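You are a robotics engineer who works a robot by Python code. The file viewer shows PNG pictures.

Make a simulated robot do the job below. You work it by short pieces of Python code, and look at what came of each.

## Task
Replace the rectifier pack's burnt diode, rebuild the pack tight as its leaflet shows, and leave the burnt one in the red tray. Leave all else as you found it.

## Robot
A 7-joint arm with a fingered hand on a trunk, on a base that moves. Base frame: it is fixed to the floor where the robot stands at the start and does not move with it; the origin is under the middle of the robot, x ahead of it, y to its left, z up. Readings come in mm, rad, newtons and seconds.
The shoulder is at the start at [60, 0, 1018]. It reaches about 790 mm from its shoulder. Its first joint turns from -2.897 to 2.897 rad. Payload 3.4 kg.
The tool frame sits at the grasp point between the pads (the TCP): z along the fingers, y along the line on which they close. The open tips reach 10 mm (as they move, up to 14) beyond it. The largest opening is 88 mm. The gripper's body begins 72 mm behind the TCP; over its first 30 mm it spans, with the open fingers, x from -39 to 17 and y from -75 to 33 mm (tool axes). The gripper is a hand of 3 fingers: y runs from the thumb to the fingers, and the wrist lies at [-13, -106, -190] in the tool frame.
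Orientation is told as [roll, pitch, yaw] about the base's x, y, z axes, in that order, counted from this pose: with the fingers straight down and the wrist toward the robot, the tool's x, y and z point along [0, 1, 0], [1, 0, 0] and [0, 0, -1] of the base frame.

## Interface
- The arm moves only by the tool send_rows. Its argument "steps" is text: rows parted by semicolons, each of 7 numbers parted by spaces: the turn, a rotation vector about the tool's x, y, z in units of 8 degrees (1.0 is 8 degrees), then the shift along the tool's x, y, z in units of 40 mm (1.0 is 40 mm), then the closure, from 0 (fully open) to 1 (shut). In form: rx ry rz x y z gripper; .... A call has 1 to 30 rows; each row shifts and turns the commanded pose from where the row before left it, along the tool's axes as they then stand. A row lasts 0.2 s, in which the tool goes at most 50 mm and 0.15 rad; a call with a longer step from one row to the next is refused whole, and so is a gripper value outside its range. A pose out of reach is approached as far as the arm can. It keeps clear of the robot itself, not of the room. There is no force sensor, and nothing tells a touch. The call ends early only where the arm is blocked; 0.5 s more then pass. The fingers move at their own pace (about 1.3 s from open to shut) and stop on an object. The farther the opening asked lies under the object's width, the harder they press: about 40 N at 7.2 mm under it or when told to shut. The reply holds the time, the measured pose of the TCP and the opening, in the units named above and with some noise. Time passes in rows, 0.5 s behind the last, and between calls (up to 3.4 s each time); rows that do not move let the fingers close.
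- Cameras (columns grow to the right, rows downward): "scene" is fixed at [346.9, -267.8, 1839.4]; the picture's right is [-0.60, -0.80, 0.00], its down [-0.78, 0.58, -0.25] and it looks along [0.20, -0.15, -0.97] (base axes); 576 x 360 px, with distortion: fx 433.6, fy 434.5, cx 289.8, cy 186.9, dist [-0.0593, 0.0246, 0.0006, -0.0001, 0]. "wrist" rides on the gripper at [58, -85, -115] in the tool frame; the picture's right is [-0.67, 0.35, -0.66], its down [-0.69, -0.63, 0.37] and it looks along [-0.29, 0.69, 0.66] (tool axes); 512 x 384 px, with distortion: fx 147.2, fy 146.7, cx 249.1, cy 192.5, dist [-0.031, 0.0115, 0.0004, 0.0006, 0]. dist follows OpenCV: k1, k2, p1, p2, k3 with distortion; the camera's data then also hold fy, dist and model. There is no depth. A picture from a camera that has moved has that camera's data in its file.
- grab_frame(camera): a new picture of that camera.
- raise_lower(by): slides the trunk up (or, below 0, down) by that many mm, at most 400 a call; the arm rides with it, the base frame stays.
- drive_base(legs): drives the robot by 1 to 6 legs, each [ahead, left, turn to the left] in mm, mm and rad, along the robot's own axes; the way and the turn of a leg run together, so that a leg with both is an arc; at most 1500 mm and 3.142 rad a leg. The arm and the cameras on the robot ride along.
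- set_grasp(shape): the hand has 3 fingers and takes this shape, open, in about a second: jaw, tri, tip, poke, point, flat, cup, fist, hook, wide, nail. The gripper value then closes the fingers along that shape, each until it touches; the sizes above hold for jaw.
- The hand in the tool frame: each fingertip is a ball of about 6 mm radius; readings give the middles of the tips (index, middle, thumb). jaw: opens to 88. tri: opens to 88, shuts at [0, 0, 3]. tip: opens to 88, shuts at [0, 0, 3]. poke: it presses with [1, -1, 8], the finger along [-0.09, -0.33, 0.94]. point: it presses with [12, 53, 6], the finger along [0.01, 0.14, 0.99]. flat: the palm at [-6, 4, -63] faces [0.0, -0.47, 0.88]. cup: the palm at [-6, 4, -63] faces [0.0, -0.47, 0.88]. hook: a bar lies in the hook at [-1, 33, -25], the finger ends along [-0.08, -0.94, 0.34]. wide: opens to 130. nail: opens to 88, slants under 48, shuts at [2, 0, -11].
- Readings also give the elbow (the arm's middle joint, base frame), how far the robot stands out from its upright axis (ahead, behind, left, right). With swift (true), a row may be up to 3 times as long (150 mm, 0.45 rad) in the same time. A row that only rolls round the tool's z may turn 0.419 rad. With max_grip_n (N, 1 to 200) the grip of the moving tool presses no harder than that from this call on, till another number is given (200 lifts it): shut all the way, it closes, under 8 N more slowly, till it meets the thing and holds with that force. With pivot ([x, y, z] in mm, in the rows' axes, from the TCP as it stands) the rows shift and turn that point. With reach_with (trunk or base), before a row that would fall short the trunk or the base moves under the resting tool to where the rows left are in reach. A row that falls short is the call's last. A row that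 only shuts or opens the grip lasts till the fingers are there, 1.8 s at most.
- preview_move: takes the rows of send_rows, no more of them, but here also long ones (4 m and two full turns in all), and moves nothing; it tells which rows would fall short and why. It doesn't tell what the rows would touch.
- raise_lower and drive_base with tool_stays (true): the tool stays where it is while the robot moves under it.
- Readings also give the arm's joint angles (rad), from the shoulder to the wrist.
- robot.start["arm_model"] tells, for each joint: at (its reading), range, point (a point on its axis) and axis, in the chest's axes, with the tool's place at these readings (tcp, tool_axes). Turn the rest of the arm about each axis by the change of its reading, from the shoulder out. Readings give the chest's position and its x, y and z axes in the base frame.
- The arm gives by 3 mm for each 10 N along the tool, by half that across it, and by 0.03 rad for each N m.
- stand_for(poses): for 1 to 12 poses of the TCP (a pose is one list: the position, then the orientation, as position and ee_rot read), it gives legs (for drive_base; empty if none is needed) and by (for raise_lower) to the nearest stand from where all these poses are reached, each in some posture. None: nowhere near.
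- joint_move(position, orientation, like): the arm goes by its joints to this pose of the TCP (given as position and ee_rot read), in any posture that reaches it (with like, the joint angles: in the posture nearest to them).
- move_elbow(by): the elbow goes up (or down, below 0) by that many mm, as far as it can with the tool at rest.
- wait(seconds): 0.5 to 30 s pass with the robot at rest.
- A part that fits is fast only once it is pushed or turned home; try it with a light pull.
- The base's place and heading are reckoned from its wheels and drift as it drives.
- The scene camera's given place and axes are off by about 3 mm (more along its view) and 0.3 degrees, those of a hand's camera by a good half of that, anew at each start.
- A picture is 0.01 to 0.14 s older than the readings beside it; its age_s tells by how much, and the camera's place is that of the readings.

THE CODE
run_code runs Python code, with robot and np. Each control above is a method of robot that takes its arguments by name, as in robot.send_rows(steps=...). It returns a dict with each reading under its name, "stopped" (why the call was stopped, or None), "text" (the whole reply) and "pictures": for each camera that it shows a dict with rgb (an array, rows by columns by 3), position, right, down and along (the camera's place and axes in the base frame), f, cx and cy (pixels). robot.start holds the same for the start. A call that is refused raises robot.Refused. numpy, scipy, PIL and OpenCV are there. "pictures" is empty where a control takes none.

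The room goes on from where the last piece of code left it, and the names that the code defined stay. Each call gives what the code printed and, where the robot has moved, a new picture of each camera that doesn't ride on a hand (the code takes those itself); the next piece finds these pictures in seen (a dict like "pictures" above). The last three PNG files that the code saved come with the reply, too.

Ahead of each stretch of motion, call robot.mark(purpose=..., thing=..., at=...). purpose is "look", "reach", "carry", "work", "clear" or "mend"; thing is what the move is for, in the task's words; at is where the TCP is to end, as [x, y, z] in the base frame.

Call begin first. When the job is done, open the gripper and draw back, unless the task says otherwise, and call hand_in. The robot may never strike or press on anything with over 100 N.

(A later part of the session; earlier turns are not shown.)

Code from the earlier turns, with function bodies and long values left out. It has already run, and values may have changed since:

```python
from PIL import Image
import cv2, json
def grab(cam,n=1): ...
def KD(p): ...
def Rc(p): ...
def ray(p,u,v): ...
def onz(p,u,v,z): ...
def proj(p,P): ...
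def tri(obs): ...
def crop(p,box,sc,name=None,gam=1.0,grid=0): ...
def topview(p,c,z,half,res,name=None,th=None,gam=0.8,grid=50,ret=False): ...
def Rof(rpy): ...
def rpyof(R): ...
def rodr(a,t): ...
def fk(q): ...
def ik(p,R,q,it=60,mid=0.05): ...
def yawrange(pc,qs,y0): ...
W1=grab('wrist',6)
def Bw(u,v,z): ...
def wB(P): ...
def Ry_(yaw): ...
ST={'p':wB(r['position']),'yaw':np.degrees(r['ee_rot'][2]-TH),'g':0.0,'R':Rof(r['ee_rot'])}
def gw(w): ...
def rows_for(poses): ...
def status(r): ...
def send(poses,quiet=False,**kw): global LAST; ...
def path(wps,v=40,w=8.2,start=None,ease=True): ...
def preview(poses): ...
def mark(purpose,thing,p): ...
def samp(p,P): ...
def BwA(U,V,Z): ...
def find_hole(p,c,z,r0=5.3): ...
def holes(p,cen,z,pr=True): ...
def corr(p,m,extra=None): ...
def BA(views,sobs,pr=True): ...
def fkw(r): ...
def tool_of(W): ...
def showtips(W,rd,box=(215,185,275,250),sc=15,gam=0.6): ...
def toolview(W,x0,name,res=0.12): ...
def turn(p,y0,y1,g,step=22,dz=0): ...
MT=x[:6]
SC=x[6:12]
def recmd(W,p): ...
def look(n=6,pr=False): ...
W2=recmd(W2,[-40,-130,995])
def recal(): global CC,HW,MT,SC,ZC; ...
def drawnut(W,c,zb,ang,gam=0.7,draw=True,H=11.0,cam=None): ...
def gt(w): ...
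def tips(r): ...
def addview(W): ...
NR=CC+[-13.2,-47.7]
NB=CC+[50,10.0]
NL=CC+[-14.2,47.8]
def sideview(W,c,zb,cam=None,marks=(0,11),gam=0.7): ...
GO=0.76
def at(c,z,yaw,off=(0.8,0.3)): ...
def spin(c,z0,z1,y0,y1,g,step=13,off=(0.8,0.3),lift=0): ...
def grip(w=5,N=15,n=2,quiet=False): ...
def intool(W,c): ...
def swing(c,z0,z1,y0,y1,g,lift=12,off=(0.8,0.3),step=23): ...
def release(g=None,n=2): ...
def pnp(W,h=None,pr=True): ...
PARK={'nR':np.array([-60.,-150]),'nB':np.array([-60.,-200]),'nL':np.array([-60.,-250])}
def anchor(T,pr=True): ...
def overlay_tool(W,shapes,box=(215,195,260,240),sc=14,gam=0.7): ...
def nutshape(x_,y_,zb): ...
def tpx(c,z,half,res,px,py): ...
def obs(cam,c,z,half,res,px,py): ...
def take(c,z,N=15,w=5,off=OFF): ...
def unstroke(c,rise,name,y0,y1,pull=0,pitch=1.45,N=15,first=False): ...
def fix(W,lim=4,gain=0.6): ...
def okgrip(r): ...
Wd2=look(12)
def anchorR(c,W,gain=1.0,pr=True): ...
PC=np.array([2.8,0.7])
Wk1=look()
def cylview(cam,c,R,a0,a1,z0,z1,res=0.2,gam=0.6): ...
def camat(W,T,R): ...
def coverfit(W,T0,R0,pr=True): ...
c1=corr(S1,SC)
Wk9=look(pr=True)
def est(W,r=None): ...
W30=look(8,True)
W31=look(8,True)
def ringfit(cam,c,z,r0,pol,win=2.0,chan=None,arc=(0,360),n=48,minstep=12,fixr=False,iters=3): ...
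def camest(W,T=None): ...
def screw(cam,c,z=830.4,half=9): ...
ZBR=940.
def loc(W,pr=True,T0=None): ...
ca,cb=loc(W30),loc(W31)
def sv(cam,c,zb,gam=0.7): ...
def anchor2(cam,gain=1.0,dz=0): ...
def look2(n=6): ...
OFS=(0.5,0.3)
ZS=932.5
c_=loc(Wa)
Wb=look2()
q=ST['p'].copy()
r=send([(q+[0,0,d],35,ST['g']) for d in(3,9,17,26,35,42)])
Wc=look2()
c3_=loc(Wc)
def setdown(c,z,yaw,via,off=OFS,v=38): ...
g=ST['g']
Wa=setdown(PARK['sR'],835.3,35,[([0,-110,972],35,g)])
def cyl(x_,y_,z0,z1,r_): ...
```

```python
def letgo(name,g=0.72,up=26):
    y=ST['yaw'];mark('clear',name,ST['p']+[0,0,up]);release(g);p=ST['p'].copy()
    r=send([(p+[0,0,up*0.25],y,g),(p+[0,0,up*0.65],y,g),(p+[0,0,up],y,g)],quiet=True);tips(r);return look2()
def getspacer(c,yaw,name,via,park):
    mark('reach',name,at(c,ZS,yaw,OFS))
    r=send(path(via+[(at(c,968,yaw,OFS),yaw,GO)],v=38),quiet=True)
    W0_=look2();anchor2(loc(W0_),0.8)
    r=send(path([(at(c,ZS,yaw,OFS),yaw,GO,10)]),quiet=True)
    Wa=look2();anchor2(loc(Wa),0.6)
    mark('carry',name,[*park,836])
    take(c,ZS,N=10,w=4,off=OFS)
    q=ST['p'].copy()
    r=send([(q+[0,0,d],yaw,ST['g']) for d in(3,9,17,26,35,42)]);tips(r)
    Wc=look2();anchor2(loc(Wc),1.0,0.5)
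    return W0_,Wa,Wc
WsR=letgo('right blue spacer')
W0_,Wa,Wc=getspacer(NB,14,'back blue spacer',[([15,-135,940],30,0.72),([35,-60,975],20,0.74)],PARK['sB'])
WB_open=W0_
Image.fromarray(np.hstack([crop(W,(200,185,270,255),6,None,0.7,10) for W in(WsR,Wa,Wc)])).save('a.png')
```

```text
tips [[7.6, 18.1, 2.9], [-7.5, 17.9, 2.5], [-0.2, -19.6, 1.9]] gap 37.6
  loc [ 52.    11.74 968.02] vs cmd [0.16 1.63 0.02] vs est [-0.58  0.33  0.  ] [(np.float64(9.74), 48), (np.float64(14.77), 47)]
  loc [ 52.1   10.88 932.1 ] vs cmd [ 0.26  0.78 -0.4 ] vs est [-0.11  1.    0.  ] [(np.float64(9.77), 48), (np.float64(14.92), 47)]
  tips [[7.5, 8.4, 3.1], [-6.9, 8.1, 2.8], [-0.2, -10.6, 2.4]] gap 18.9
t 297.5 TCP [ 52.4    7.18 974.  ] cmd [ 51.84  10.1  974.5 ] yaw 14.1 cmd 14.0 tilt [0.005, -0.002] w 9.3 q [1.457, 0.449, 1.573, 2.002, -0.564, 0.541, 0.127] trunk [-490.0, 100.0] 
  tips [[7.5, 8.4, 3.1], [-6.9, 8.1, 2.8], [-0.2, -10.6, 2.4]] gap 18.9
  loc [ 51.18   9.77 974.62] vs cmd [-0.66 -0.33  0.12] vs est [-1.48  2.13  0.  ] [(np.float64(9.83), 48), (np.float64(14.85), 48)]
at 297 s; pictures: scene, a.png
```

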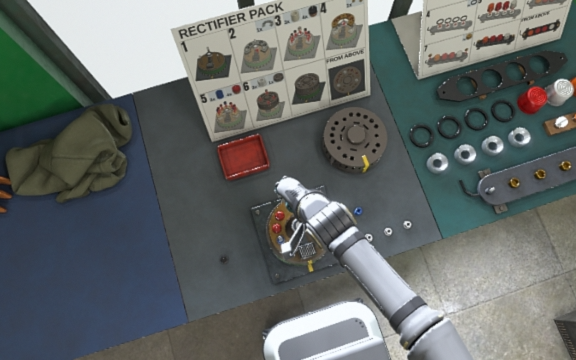

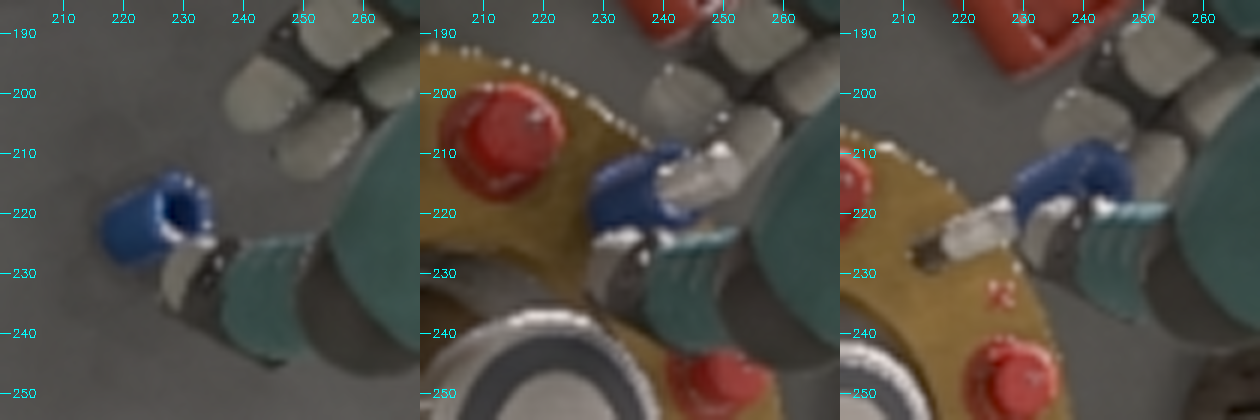

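```python
g=ST['g']
Wa=setdown(PARK['sB'],835.3,20,[([35,-110,972],18,g)])
WsB=letgo('back blue spacer')
W0_,Wa,Wc=getspacer(NL,-65,'left blue spacer',[([10,-175,940],10,0.72),([0,-70,978],-25,0.74)],PARK['sL'])
WL_open=W0_
Image.fromarray(np.hstack([crop(W,(200,185,270,255),6,None,0.7,10) for W in(WsB,Wa,Wc)])).save('a.png')
crop(WL_open,(120,130,340,350),5,'b.png',0.7,10)
```

```text
t 300.1 TCP [  12.   -202.81  834.7 ] cmd [   9.89 -200.57  835.3 ] yaw 19.9 cmd 20.0 tilt [-0.001, -0.004] w 10.0 q [1.684, 1.065, 1.278, 1.902, -0.82, 0.559, -0.511] trunk [-490.0, 100.0] 
  tips [[7.5, 8.4, 3.1], [-8.5, 7.5, 1.8], [0.9, -10.8, 2.0]] gap 18.8
  est [  11.36 -202.02  834.55] vs cmd [ 1.47 -1.45 -0.75]
  tips [[7.5, 18.5, 2.6], [-7.0, 18.3, 2.5], [0.0, -19.0, 3.4]] gap 37.4
  loc [-13.31  47.97 968.11] vs cmd [-0.54 -0.55  0.11] vs est [-2.46  1.56  0.  ] [(np.float64(9.37), 22), (np.float64(13.8), 21)]
  loc [-13.94  49.84 932.93] vs cmd [-1.16  1.32  0.43] vs est [-2.08  0.35  0.  ] [(np.float64(14.47), 20)]
  tips [[6.4, 9.2, 2.0], [-8.3, 9.1, 1.8], [1.2, -11.9, 2.6]] gap 21.0
t 310.2 TCP [-10.82  45.18 973.2 ] cmd [-12.77  48.52 974.5 ] yaw -64.8 cmd -65.0 tilt [0.003, 0.0] w 9.8 q [1.798, -0.133, 2.15, 1.97, -0.597, 1.124, 1.77] trunk [-490.0, 100.0] 
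  tips [[7.0, 9.5, 3.3], [-7.3, 9.1, 2.9], [1.2, -11.9, 2.6]] gap 21.2
  loc [-12.56  48.5  973.9 ] vs cmd [ 0.22 -0.02 -0.6 ] vs est [-1.86  2.09  0.  ] [(np.float64(13.7), 26)]
at 310 s; pictures: scene, a.png, b.png
```

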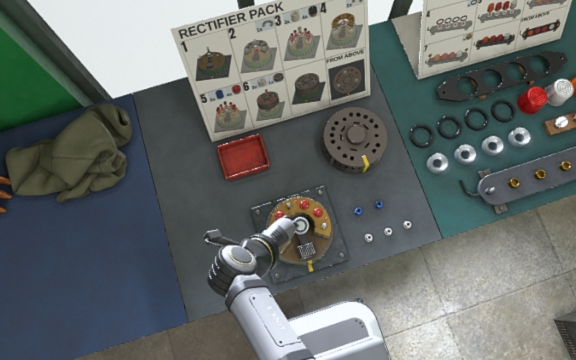

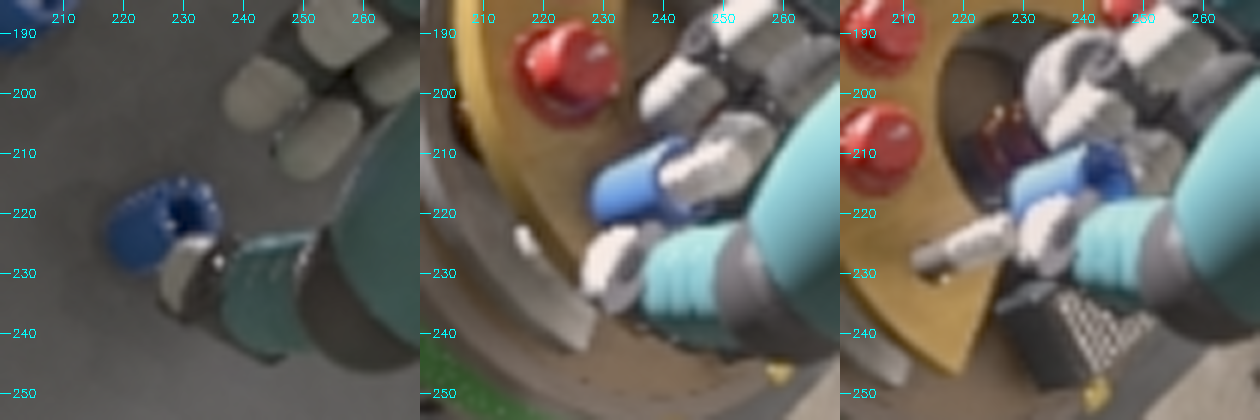

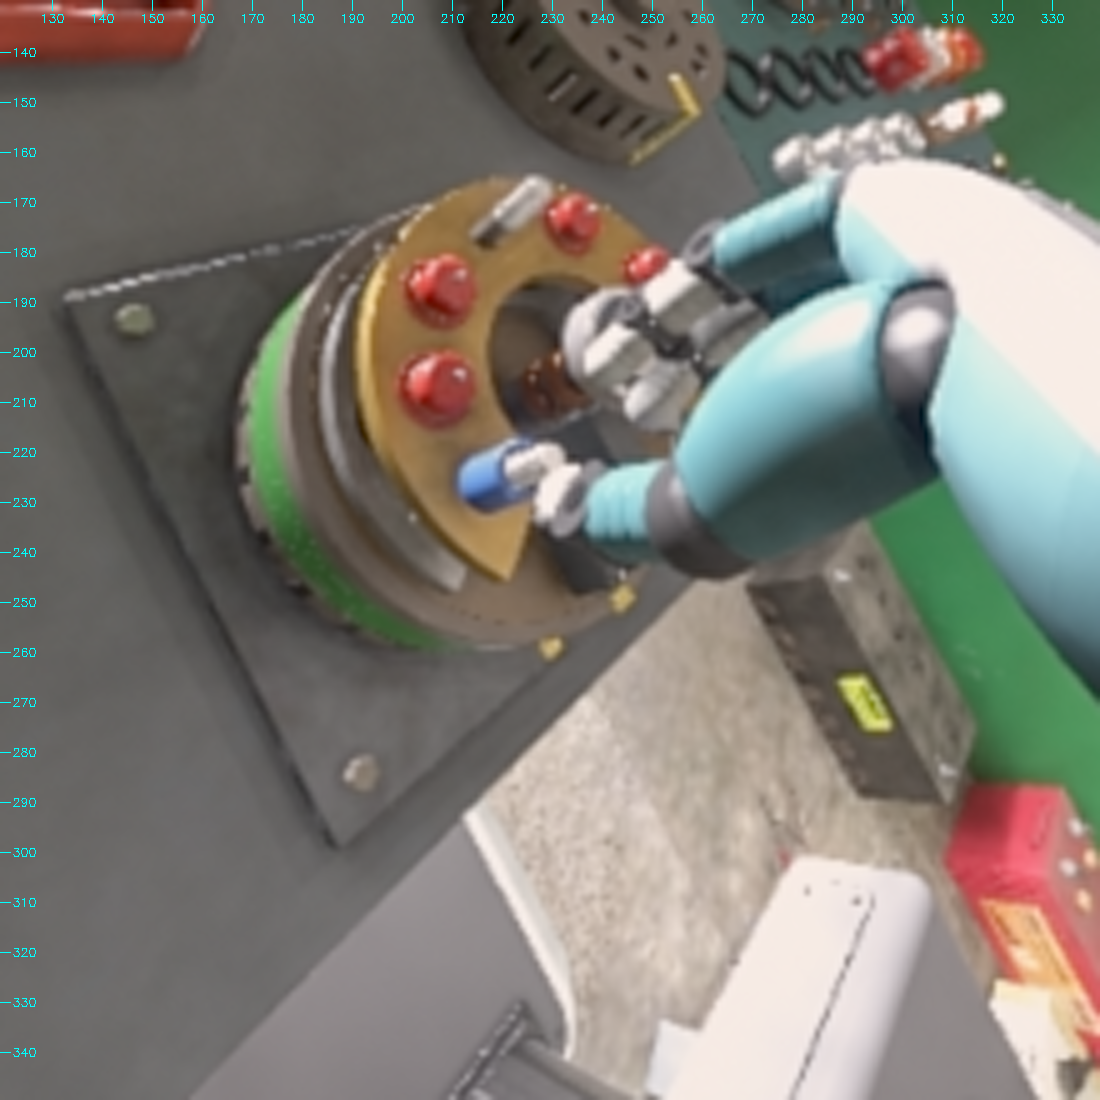

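```python
WL_up=Wc
g=ST['g']
Wa=setdown(PARK['sL'],835.3,0,[([-5,-60,976],-45,g),([5,-190,950],-15,g)])
WsL=letgo('left blue spacer')
S2=grab('scene',16);c2s=corr(S2,SC)
topview(c2s,Bw(*PC,0),916.3,80,0.16,'a.png',grid=10,gam=0.7)
cB=loc(WB_open);cL=loc(WL_open)
DR=np.array([[50*np.cos(t),50*np.sin(t)] for t in np.radians([74,43,-27.5,-67.5])])+PC
Image.fromarray(np.vstack([np.hstack([sv(c_,d,916.3)[100:] for d in DR]) for c_ in(ca,cb,cL)])).save('b.png')
topview(cB,Bw(*PC,0),916.3,80,0.16,'c.png',grid=10,gam=0.7)
print([wB(c_['position']) for c_ in(ca,cb,cL,cB)])
```

```text
t 313.2 TCP [  12.54 -254.48  833.9 ] cmd [   9.7 -250.5  835.3] yaw 0.1 cmd 0.0 tilt [0.005, 0.001] w 8.5 q [1.747, 1.154, 1.333, 1.885, -1.257, 0.59, 0.058] trunk [-490.0, 100.0] 
  tips [[7.0, 9.5, 3.3], [-7.9, 8.1, 2.8], [0.0, -9.2, 1.3]] gap 18.0
  est [  12.84 -253.28  834.43] vs cmd [ 3.14 -2.78 -0.87]
  tips [[6.8, 18.2, 2.9], [-8.2, 17.5, 2.9], [0.0, -19.6, 3.2]] gap 37.5
  loc [ 52.    11.74 968.02] vs cmd [0.16 1.63 0.02] vs est [-0.58  0.33  0.  ] [(np.float64(9.74), 48), (np.float64(14.77), 47)]
  loc [-13.31  47.97 968.11] vs cmd [-0.54 -0.55  0.11] vs est [-2.46  1.56  0.  ] [(np.float64(9.37), 22), (np.float64(13.8), 21)]
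[array([ -60.35,  -70.17, 1098.89]), array([-102.81,  -97.92, 1088.37]), array([  -0.24,  151.85, 1083.69]), array([ -47.42,   44.25, 1083.67])]
at 316 s; pictures: scene, a.png, b.png, c.png
```

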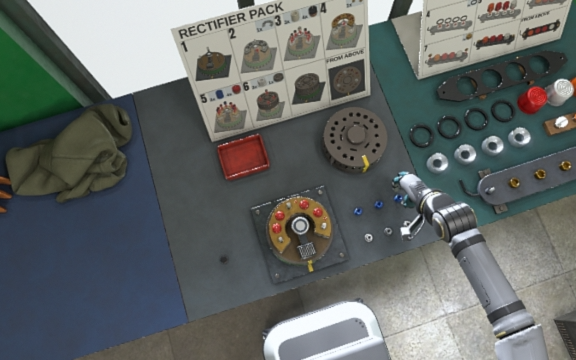

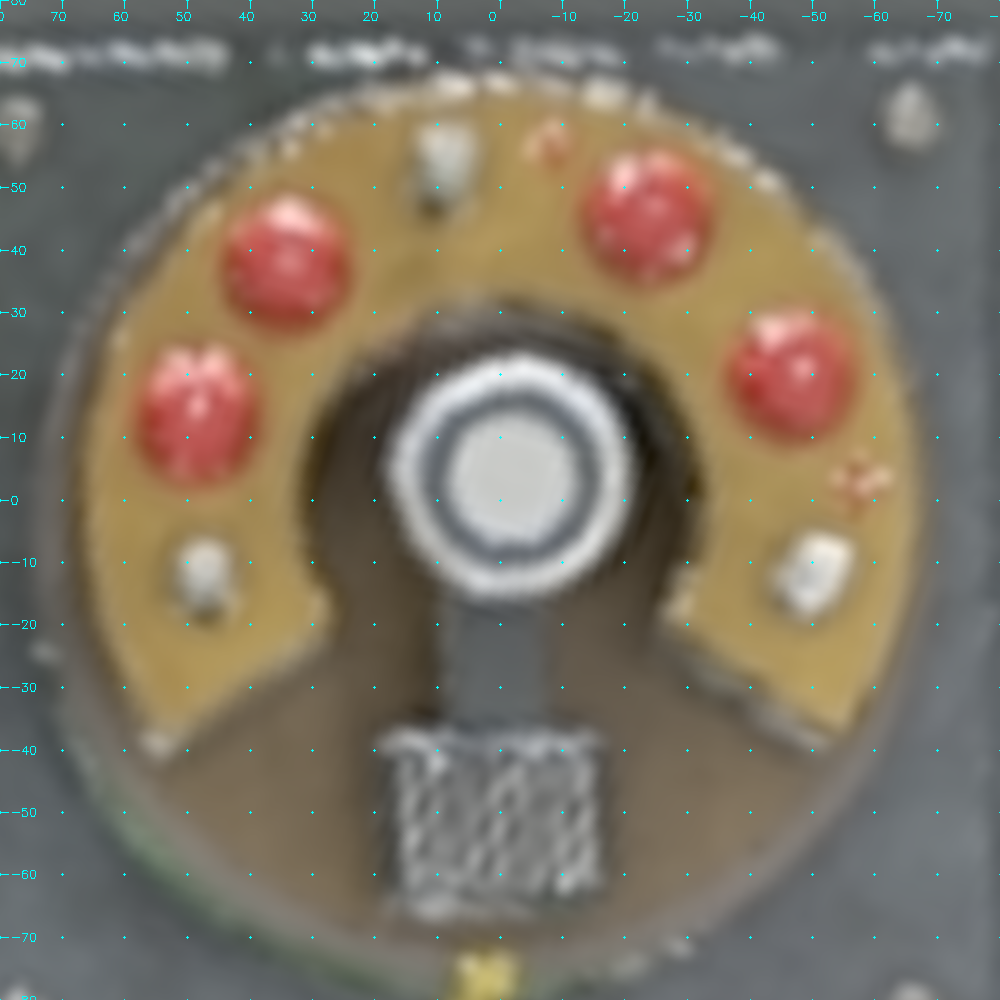

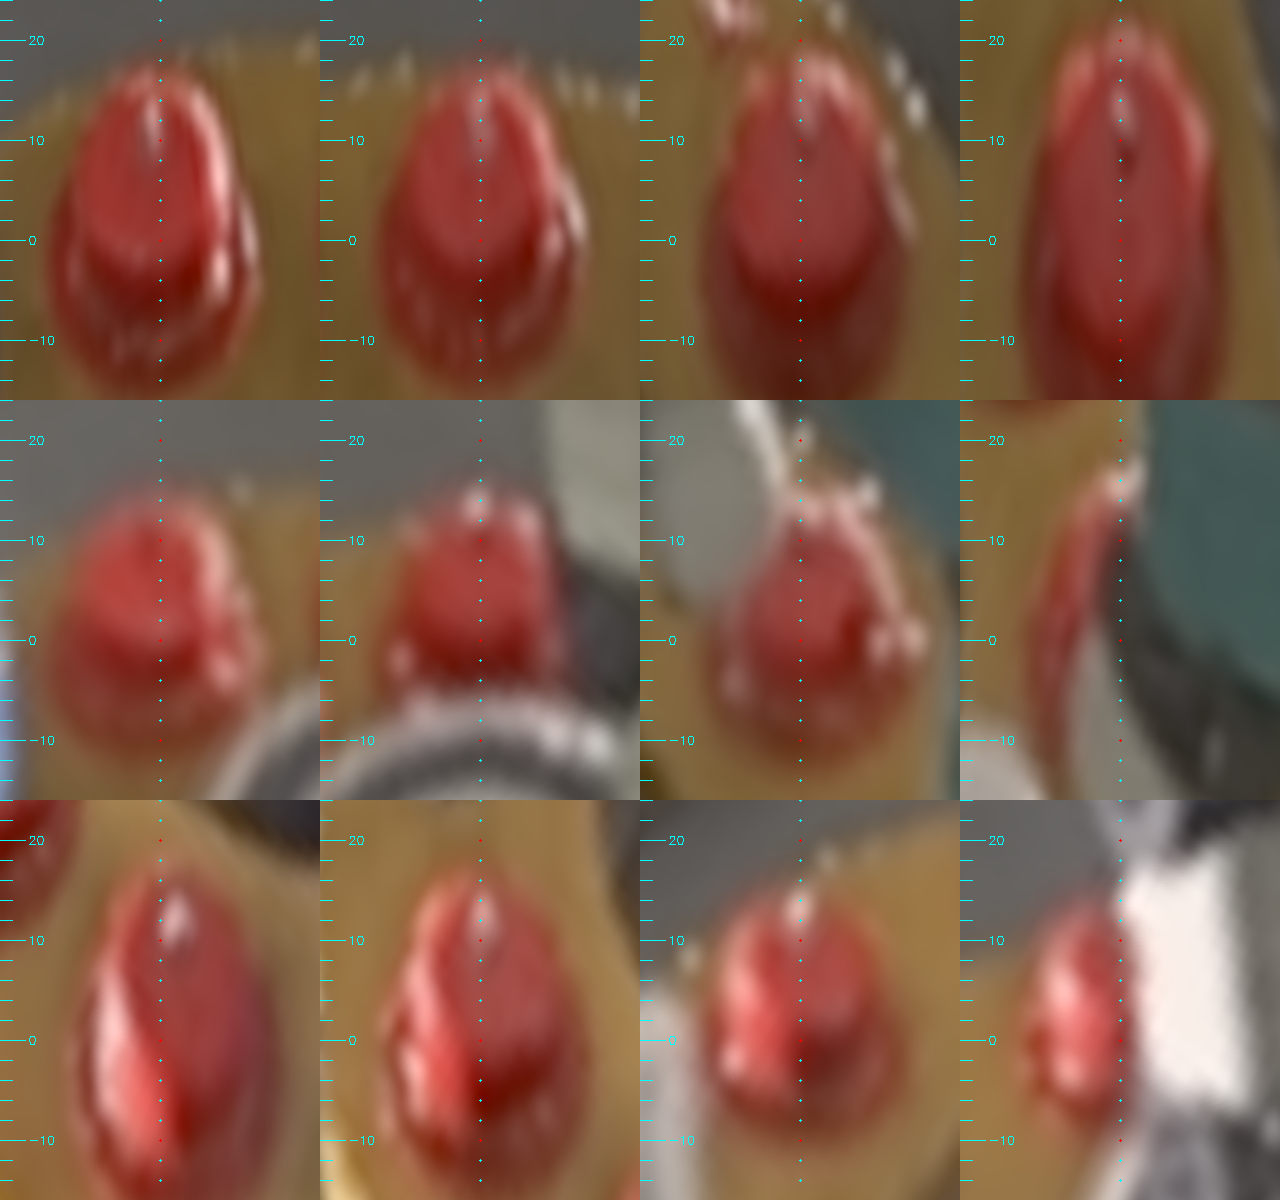

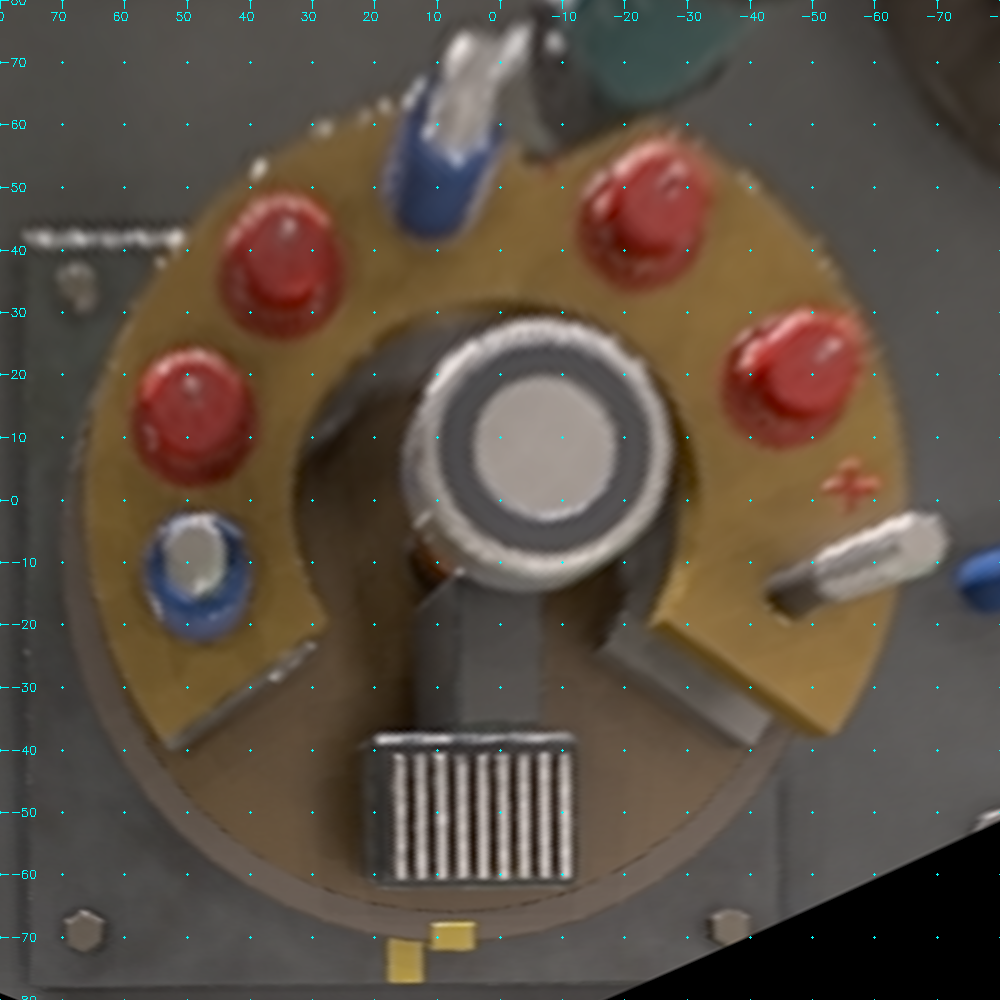

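```python
ST['p']=ST['p']+0.6*(WsL['est']-WsL['cmd'])
PG=PC+[19,0.6]
mark('reach','brass plate',[*PG,903])
ps=path([([12,-215,940],15,0.5),([18,-100,985],55,0.2),([*PG,975],90,0.0)],v=40)
preview(ps)
r=send(ps,quiet=True)
r=robot.set_grasp(shape='wide');ST['g']=0.0;LAST=r;status(r);tips(r)
W40=look2(8);c40=loc(W40)
crop(W40,(90,110,350,350),4,'a.png',0.7,10)
```

```text
13 every row is in reach
fingertips at the last pose, as now bent (base frame): [[477.0, -364.0, 971.0], [491.0, -369.0, 971.0], [471.0, -401.0, 971.0]]
t 319.7 TCP [ 22.07  -0.26 971.7 ] cmd [ 21.8   1.3 975. ] yaw 90.2 cmd 90.0 tilt [0.0, -0.001] w 128.2 q [1.145, 1.318, 1.791, 1.559, -0.749, 1.473, -1.059] trunk [-490.0, 100.0] 
  tips [[5.7, 70.3, -12.2], [-8.8, 70.2, -9.7], [0.1, -71.7, -12.2]] gap 141.9
  loc [ 21.87   0.77 973.04] vs cmd [ 0.07 -0.53 -1.96] vs est [-0.03  0.69  0.  ] [(np.float64(9.72), 48), (np.float64(14.79), 48)]
at 320 s; pictures: scene, a.png
```

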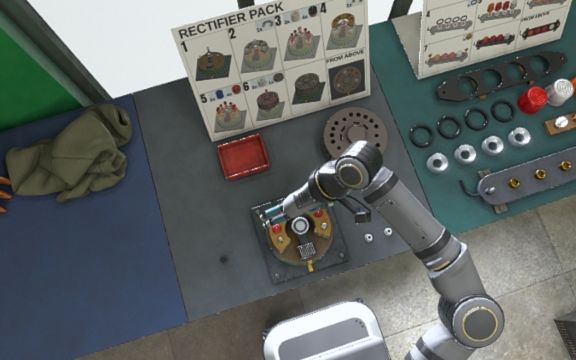

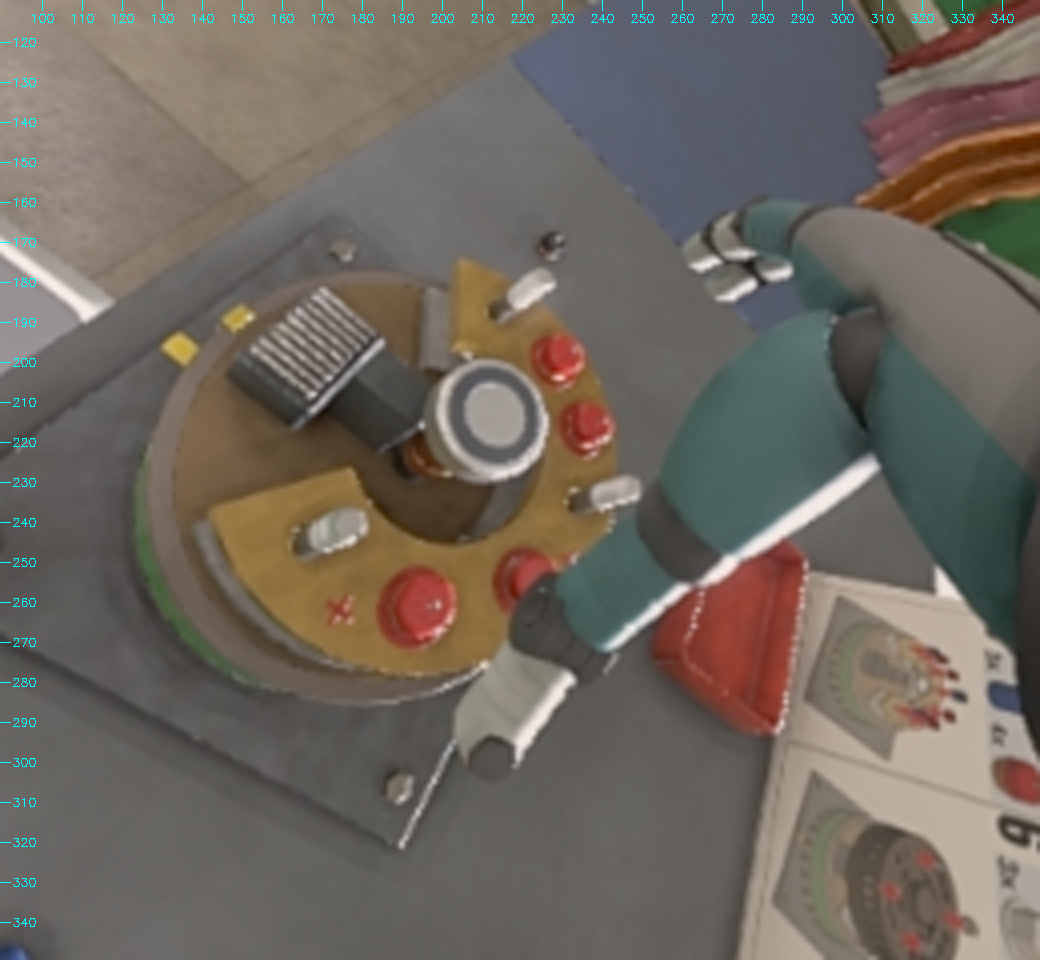

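```python
def toolview(W,x0,res=0.16,y0=-95,y1=95,z0=-85,z1=20):
    Pt,Rt=tool_of(W);c=corr(W,MT)
    Y,Z=np.meshgrid(np.arange(y0,y1,res),np.arange(z0,z1,res));P=Pt+np.stack([np.full_like(Y,x0),Y,Z],-1)@Rt.T
    uv=proj(c,P).astype(np.float32);a=cv2.remap(W['rgb'].astype(np.float32),uv[...,0],uv[...,1],cv2.INTER_CUBIC)
    a=(255*(np.clip(a,0,255)/255)**0.7).astype(np.uint8).copy()
    f=lambda y,z:(int((y-y0)/res),int((z-z0)/res))
    for y in range(-90,95,10):
        for z in range(-80,20,10): cv2.circle(a,f(y,z),2,(255,0,0) if y==0 or z==0 else (255,255,0),-1)
    return a,f
a,f=toolview(W40,0)
for t in LAST['fingertips']: cv2.circle(a,f(t[1],t[2]),int(6/0.16),(0,255,0),1)
zt=-14.5
cv2.rectangle(a,f(-63.8,zt),f(62.6,zt+5),(0,0,255),1);cv2.rectangle(a,f(-54.5,zt-8),f(-39,zt),(0,0,255),1);cv2.line(a,f(-46.7,zt-8),f(-46.7,zt-15),(0,0,255),1)
Image.fromarray(a).save('a.png')
Sx=grab('scene',12);crop(Sx,(250,170,370,260),10,'b.png',0.7,10)
```

```text
at 320 s; pictures: a.png, b.png
```

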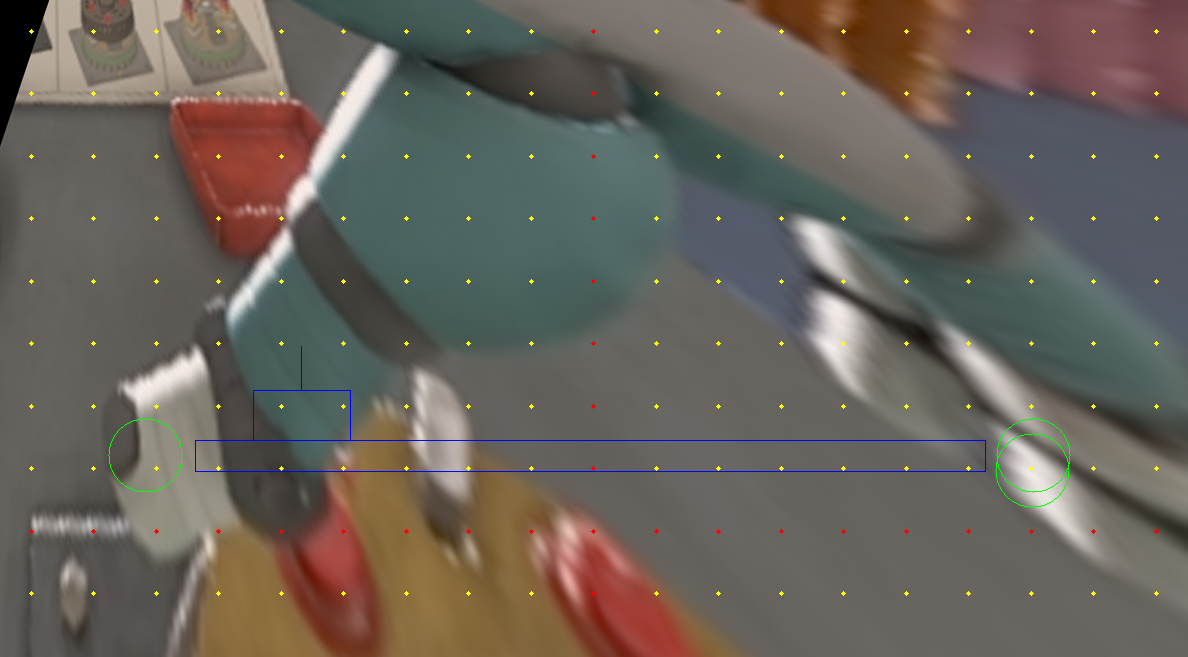

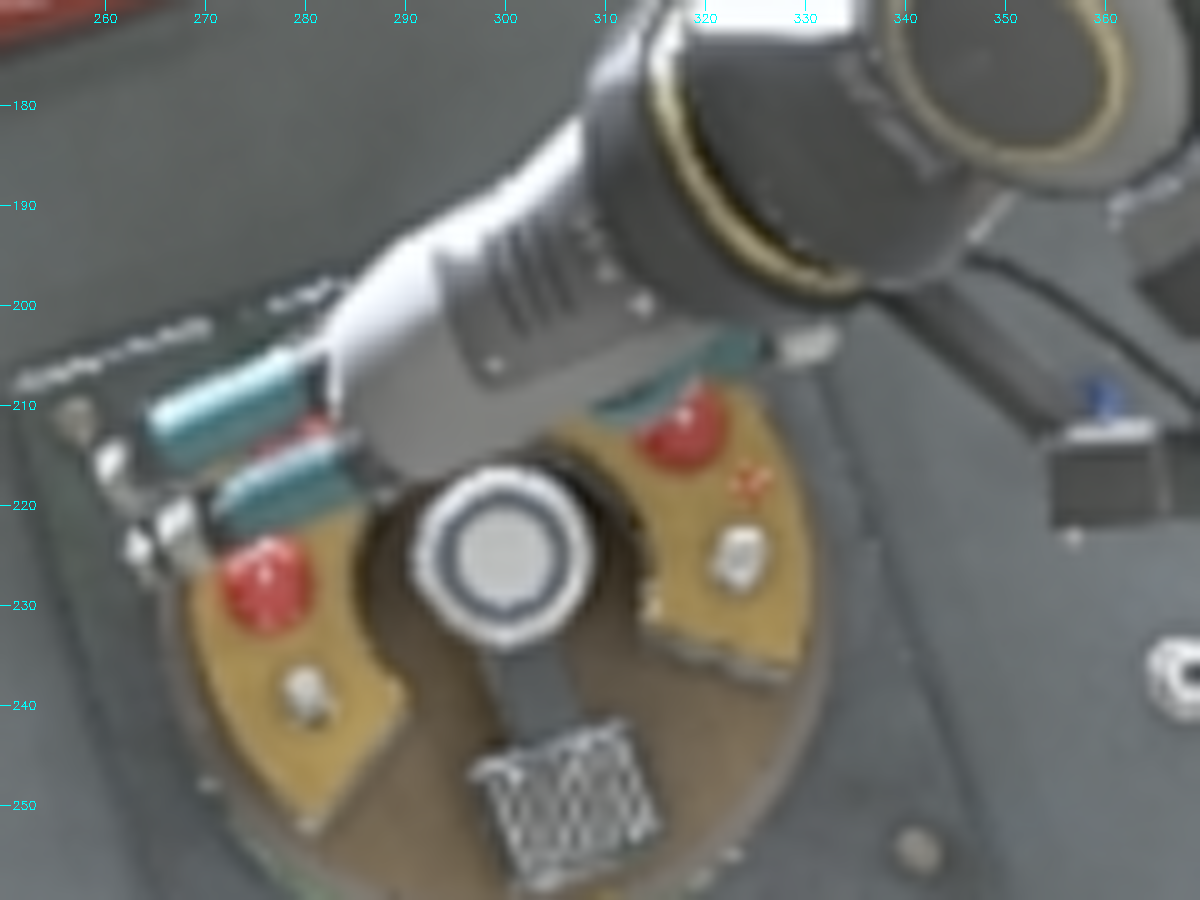

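```python
ims=[]
for W,tp in((W1,[[5.0,48.7,1.9],[0.3,-50.4,0.5]]),(Wk9,[[6.9,40.8,3.7],[0.4,-40.3,1.9]]),(Wk1,[[6.9,18.6,2.7],[-2.1,-24.1,2.6]]),(W2,[[5.2,28.6,3.3],[-0.9,-28.8,3.1]]),(W31,[[7.1,19.4,4.7],[0.3,-20.3,2.1]]),(Wd2,[[8.0,8.7,2.9],[0.1,-8.4,1.8]])):
    a,f=toolview(W,0,res=0.25,y0=-70,y1=60,z0=-80,z1=25)
    for t in tp: cv2.circle(a,f(t[1],t[2]),int(6/0.25),(0,255,0),1)
    ims.append(a)
Image.fromarray(np.vstack([np.hstack(ims[:3]),np.hstack(ims[3:])])).save('a.png')
```

```text
at 320 s; pictures: a.png
```

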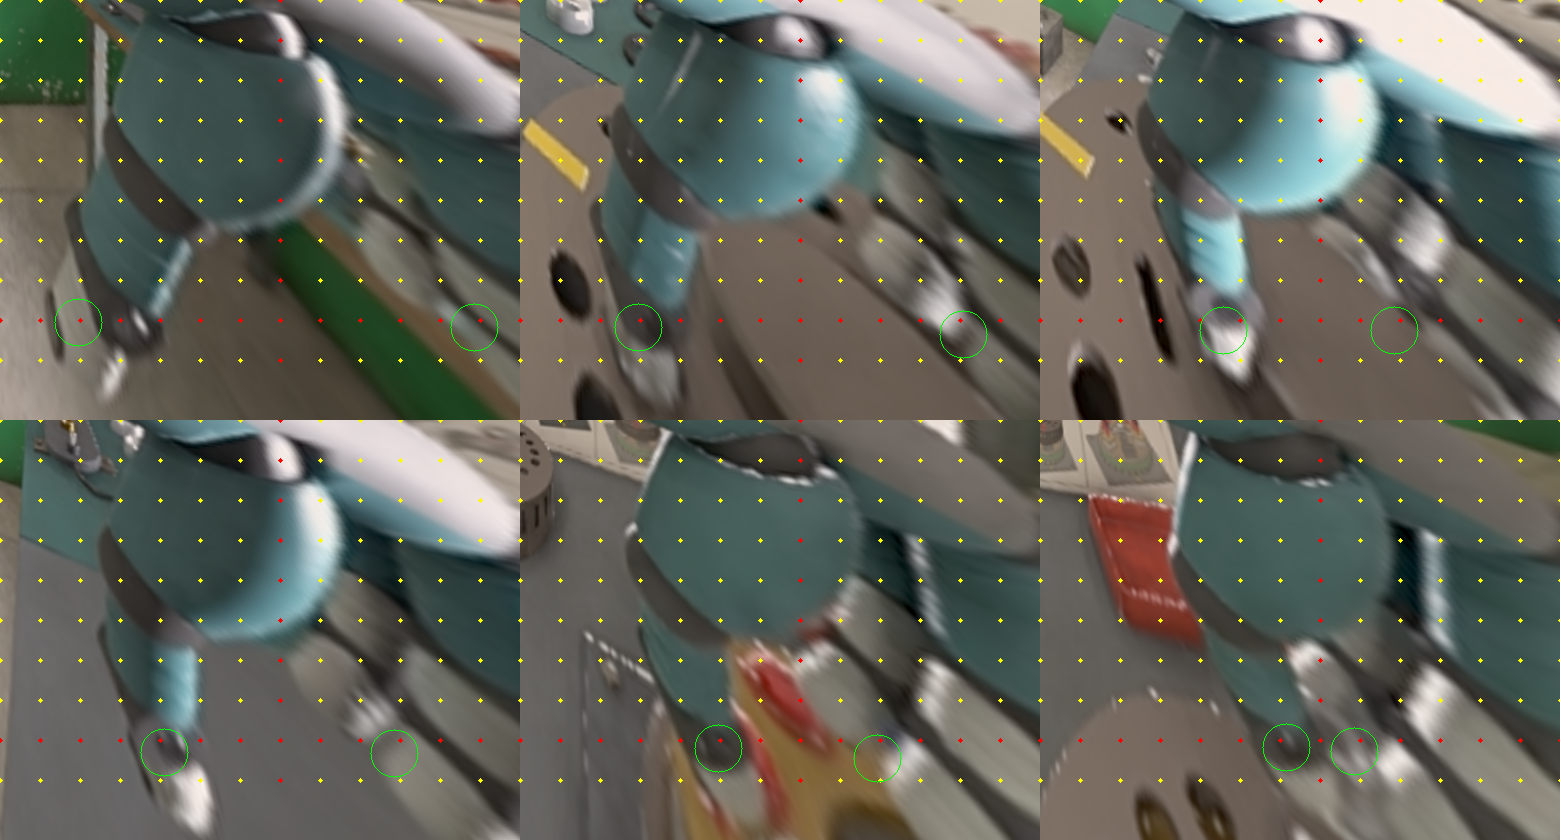

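```python
anchor2(c40,0.8)
D2=PC+[36.7,34.0];D3=PC+[44.6,-23.1];YP=97.9
ax=np.array([np.cos(np.radians(YP)),np.sin(np.radians(YP))]);PG=(D2+D3)/2-1.2*ax
mark('reach','brass plate',[*PG,925])
r=robot.set_grasp(shape='tri');ST['g']=0.0;LAST=r
r=send(path([([*PG,945],YP,0.13,14)]));tips(r)
W41=look2(8);c41=loc(W41)
def drawballs(cam,T,yaw,ft,z,a,cen,half,res):
    t=np.radians(yaw);ex=np.array([-np.sin(t),np.cos(t)]);ey=np.array([np.cos(t),np.sin(t)]);n=int(2*half/res)
    for f in ft:
        P=np.array(T[:2])+f[0]*ex+f[1]*ey
        cv2.circle(a,(int((cen[1]-P[1])/res+(n-1)/2),int((cen[0]-P[0])/res+(n-1)/2)),int(6/res),(0,255,0),1)
    return a
a=topview(c41,Bw(*PC,0),922.5,75,0.15,grid=10,gam=0.7)
Image.fromarray(drawballs(c41,c41['true'],YP,r['fingertips'],922,a,PC,75,0.15)).save('a.png')
```

```text
t 322.0 TCP [ 44.32   5.75 946.2 ] cmd [ 43.61   4.96 945.  ] yaw 97.9 cmd 97.9 tilt [0.002, 0.001] w 76.1 q [1.011, 1.365, 1.721, 1.41, -0.773, 1.538, -1.22] trunk [-490.0, 100.0] 
  tips [[7.7, 44.4, 4.1], [-6.8, 45.1, 2.9], [0.3, -44.9, 1.8]] gap 89.7
  loc [ 43.38   5.26 945.92] vs cmd [-0.23  0.3   0.92] vs est [-0.11 -0.89  0.  ] [(np.float64(9.8), 48), (np.float64(15.1), 48)]
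at 322 s; pictures: scene, a.png
```

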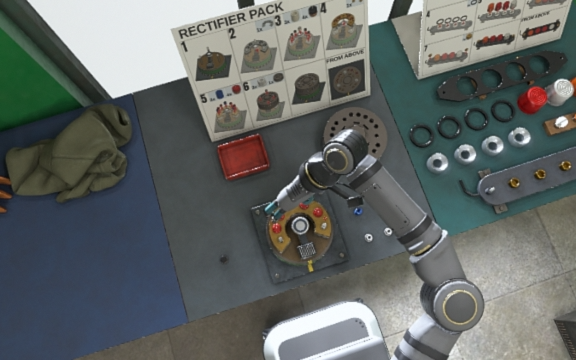

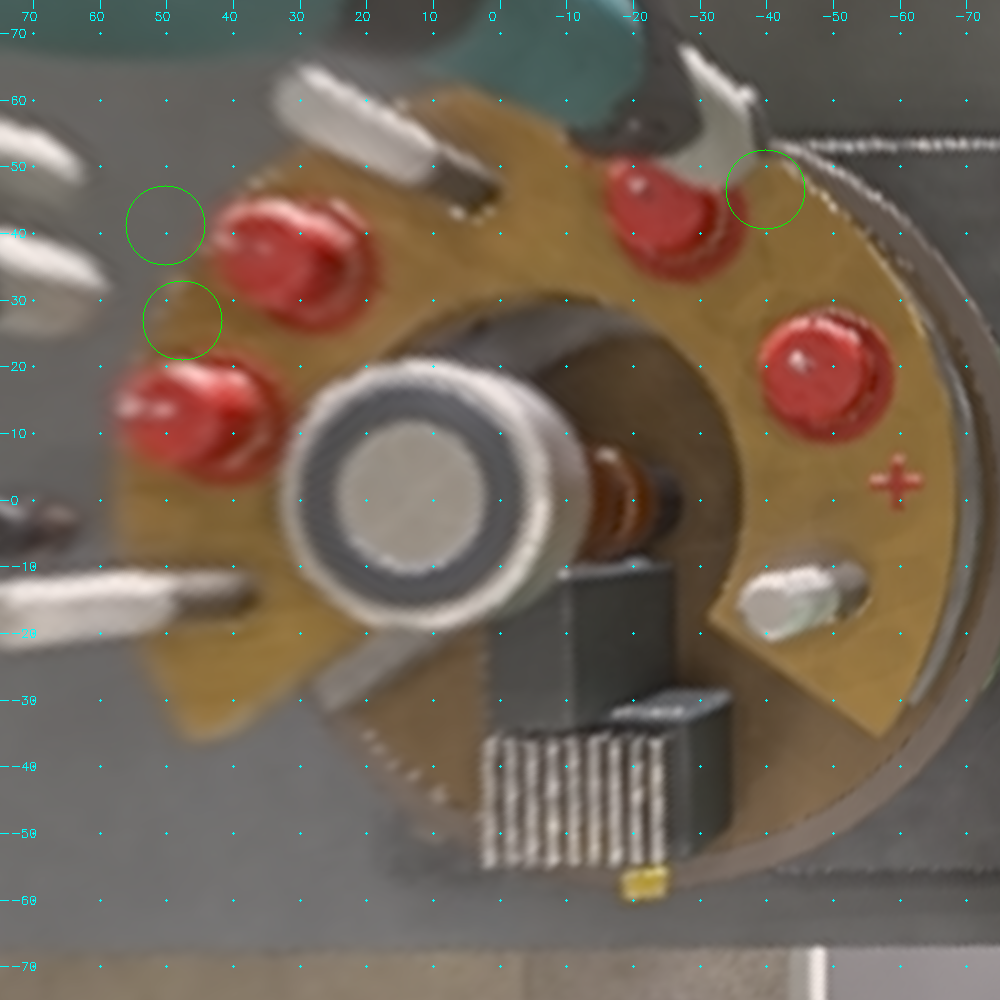

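```python
p=np.r_[PG+[0.6,-0.3],924.6]
r=send(path([(p,YP,0.13,8)]));tips(r)
W42=look2(8);c42=loc(W42)
mark('carry','brass plate',[136,221,830])
r=send([(p,YP,gt(50))]*4,max_grip_n=20);tips(r)
W43=look2(8);c43=loc(W43)
r=send([(p+[0,0,d],YP,gt(50)) for d in(1.5,4,7,10)]);tips(r)
W44=look2(8);c44=loc(W44)
Image.fromarray(np.vstack([np.hstack([crop(W,(140,170,290,290),4,None,0.7,20) for W in Ws]) for Ws in((W42,W43),(W44,W44))])).save('a.png')
```

```text
t 323.0 TCP [ 44.24   4.46 925.6 ] cmd [ 44.21   4.66 924.6 ] yaw 97.9 cmd 97.9 tilt [0.001, 0.001] w 76.1 q [1.018, 1.422, 1.71, 1.44, -0.827, 1.513, -1.225] trunk [-490.0, 100.0] 
  tips [[7.7, 44.4, 4.1], [-7.1, 43.7, 2.7], [0.3, -44.9, 1.8]] gap 88.9
  loc [ 44.06   4.57 926.16] vs cmd [-0.16 -0.1   1.56] vs est [-0.23  0.21  0.  ] [(np.float64(9.86), 48), (np.float64(15.08), 48)]
t 324.4 TCP [ 44.79   3.48 926.5 ] cmd [ 44.21   4.66 924.6 ] yaw 97.8 cmd 97.9 tilt [0.001, 0.002] w 63.4 q [1.019, 1.419, 1.714, 1.44, -0.826, 1.517, -1.223] trunk [-490.0, 100.0] 
  tips [[7.1, 37.5, 3.8], [-8.2, 35.8, 3.1], [0.4, -35.5, 2.8]] gap 72.2
  loc [ 43.69   4.27 927.14] vs cmd [-0.52 -0.39  2.54] vs est [-0.54  0.39  0.  ] [(np.float64(9.8), 48), (np.float64(15.01), 46)]
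t 327.2 TCP [ 45.8    4.25 935.  ] cmd [ 44.21   4.66 934.6 ] yaw 97.8 cmd 97.9 tilt [0.002, 0.001] w 51.4 q [1.012, 1.401, 1.723, 1.428, -0.813, 1.527, -1.218] trunk [-490.0, 100.0] 
  tips [[7.0, 32.2, 2.3], [-7.0, 31.6, 3.3], [0.0, -30.0, 2.8]] gap 61.9
  loc [ 44.18   5.21 935.06] vs cmd [-0.04  0.54  0.46] vs est [-0.76  0.69  0.  ] [(np.float64(9.81), 48), (np.float64(15.03), 48)]
at 328 s; pictures: scene, a.png
```

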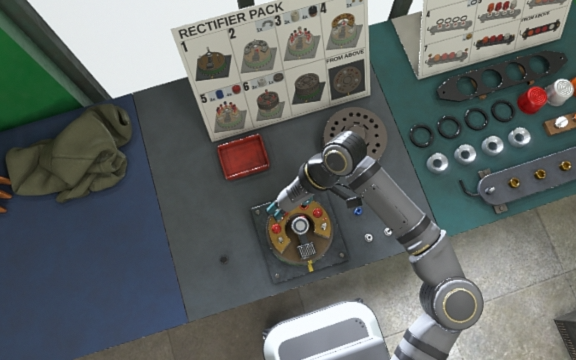

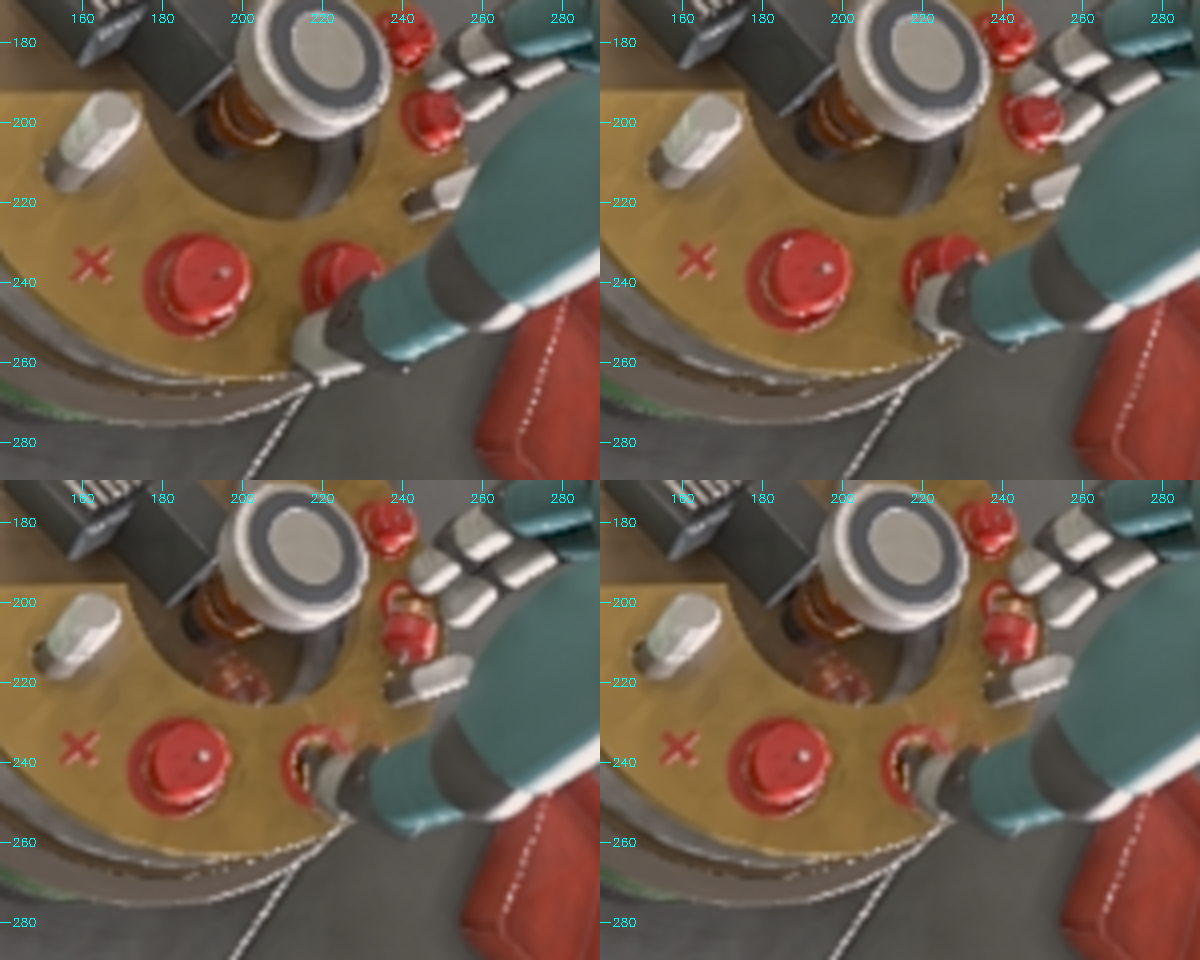

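```python
r=robot.wait(seconds=1.0);LAST=r;status(r)
W45=look2(12);c45=loc(W45)
crop(W45,(130,140,290,280),7,'a.png',0.6,10)
Sx=grab('scene',12);topview(corr(Sx,SC),Bw(*PC,0),900,90,0.2,'b.png',grid=10,gam=0.6)
crop(W45,(0,0,512,384),2,'c.png',0.7,50)
```

```text
t 328.9 TCP [ 45.19   4.78 935.  ] cmd [ 44.21   4.66 934.6 ] yaw 97.9 cmd 97.9 tilt [0.004, -0.001] w 52.6 q [1.014, 1.405, 1.721, 1.428, -0.813, 1.527, -1.218] trunk [-490.0, 100.0] 
  loc [ 44.16   5.18 935.06] vs cmd [-0.06  0.52  0.46] vs est [-0.52  0.39  0.  ] [(np.float64(9.81), 48), (np.float64(15.06), 48)]
at 329 s; pictures: scene, a.png, b.png, c.png
```

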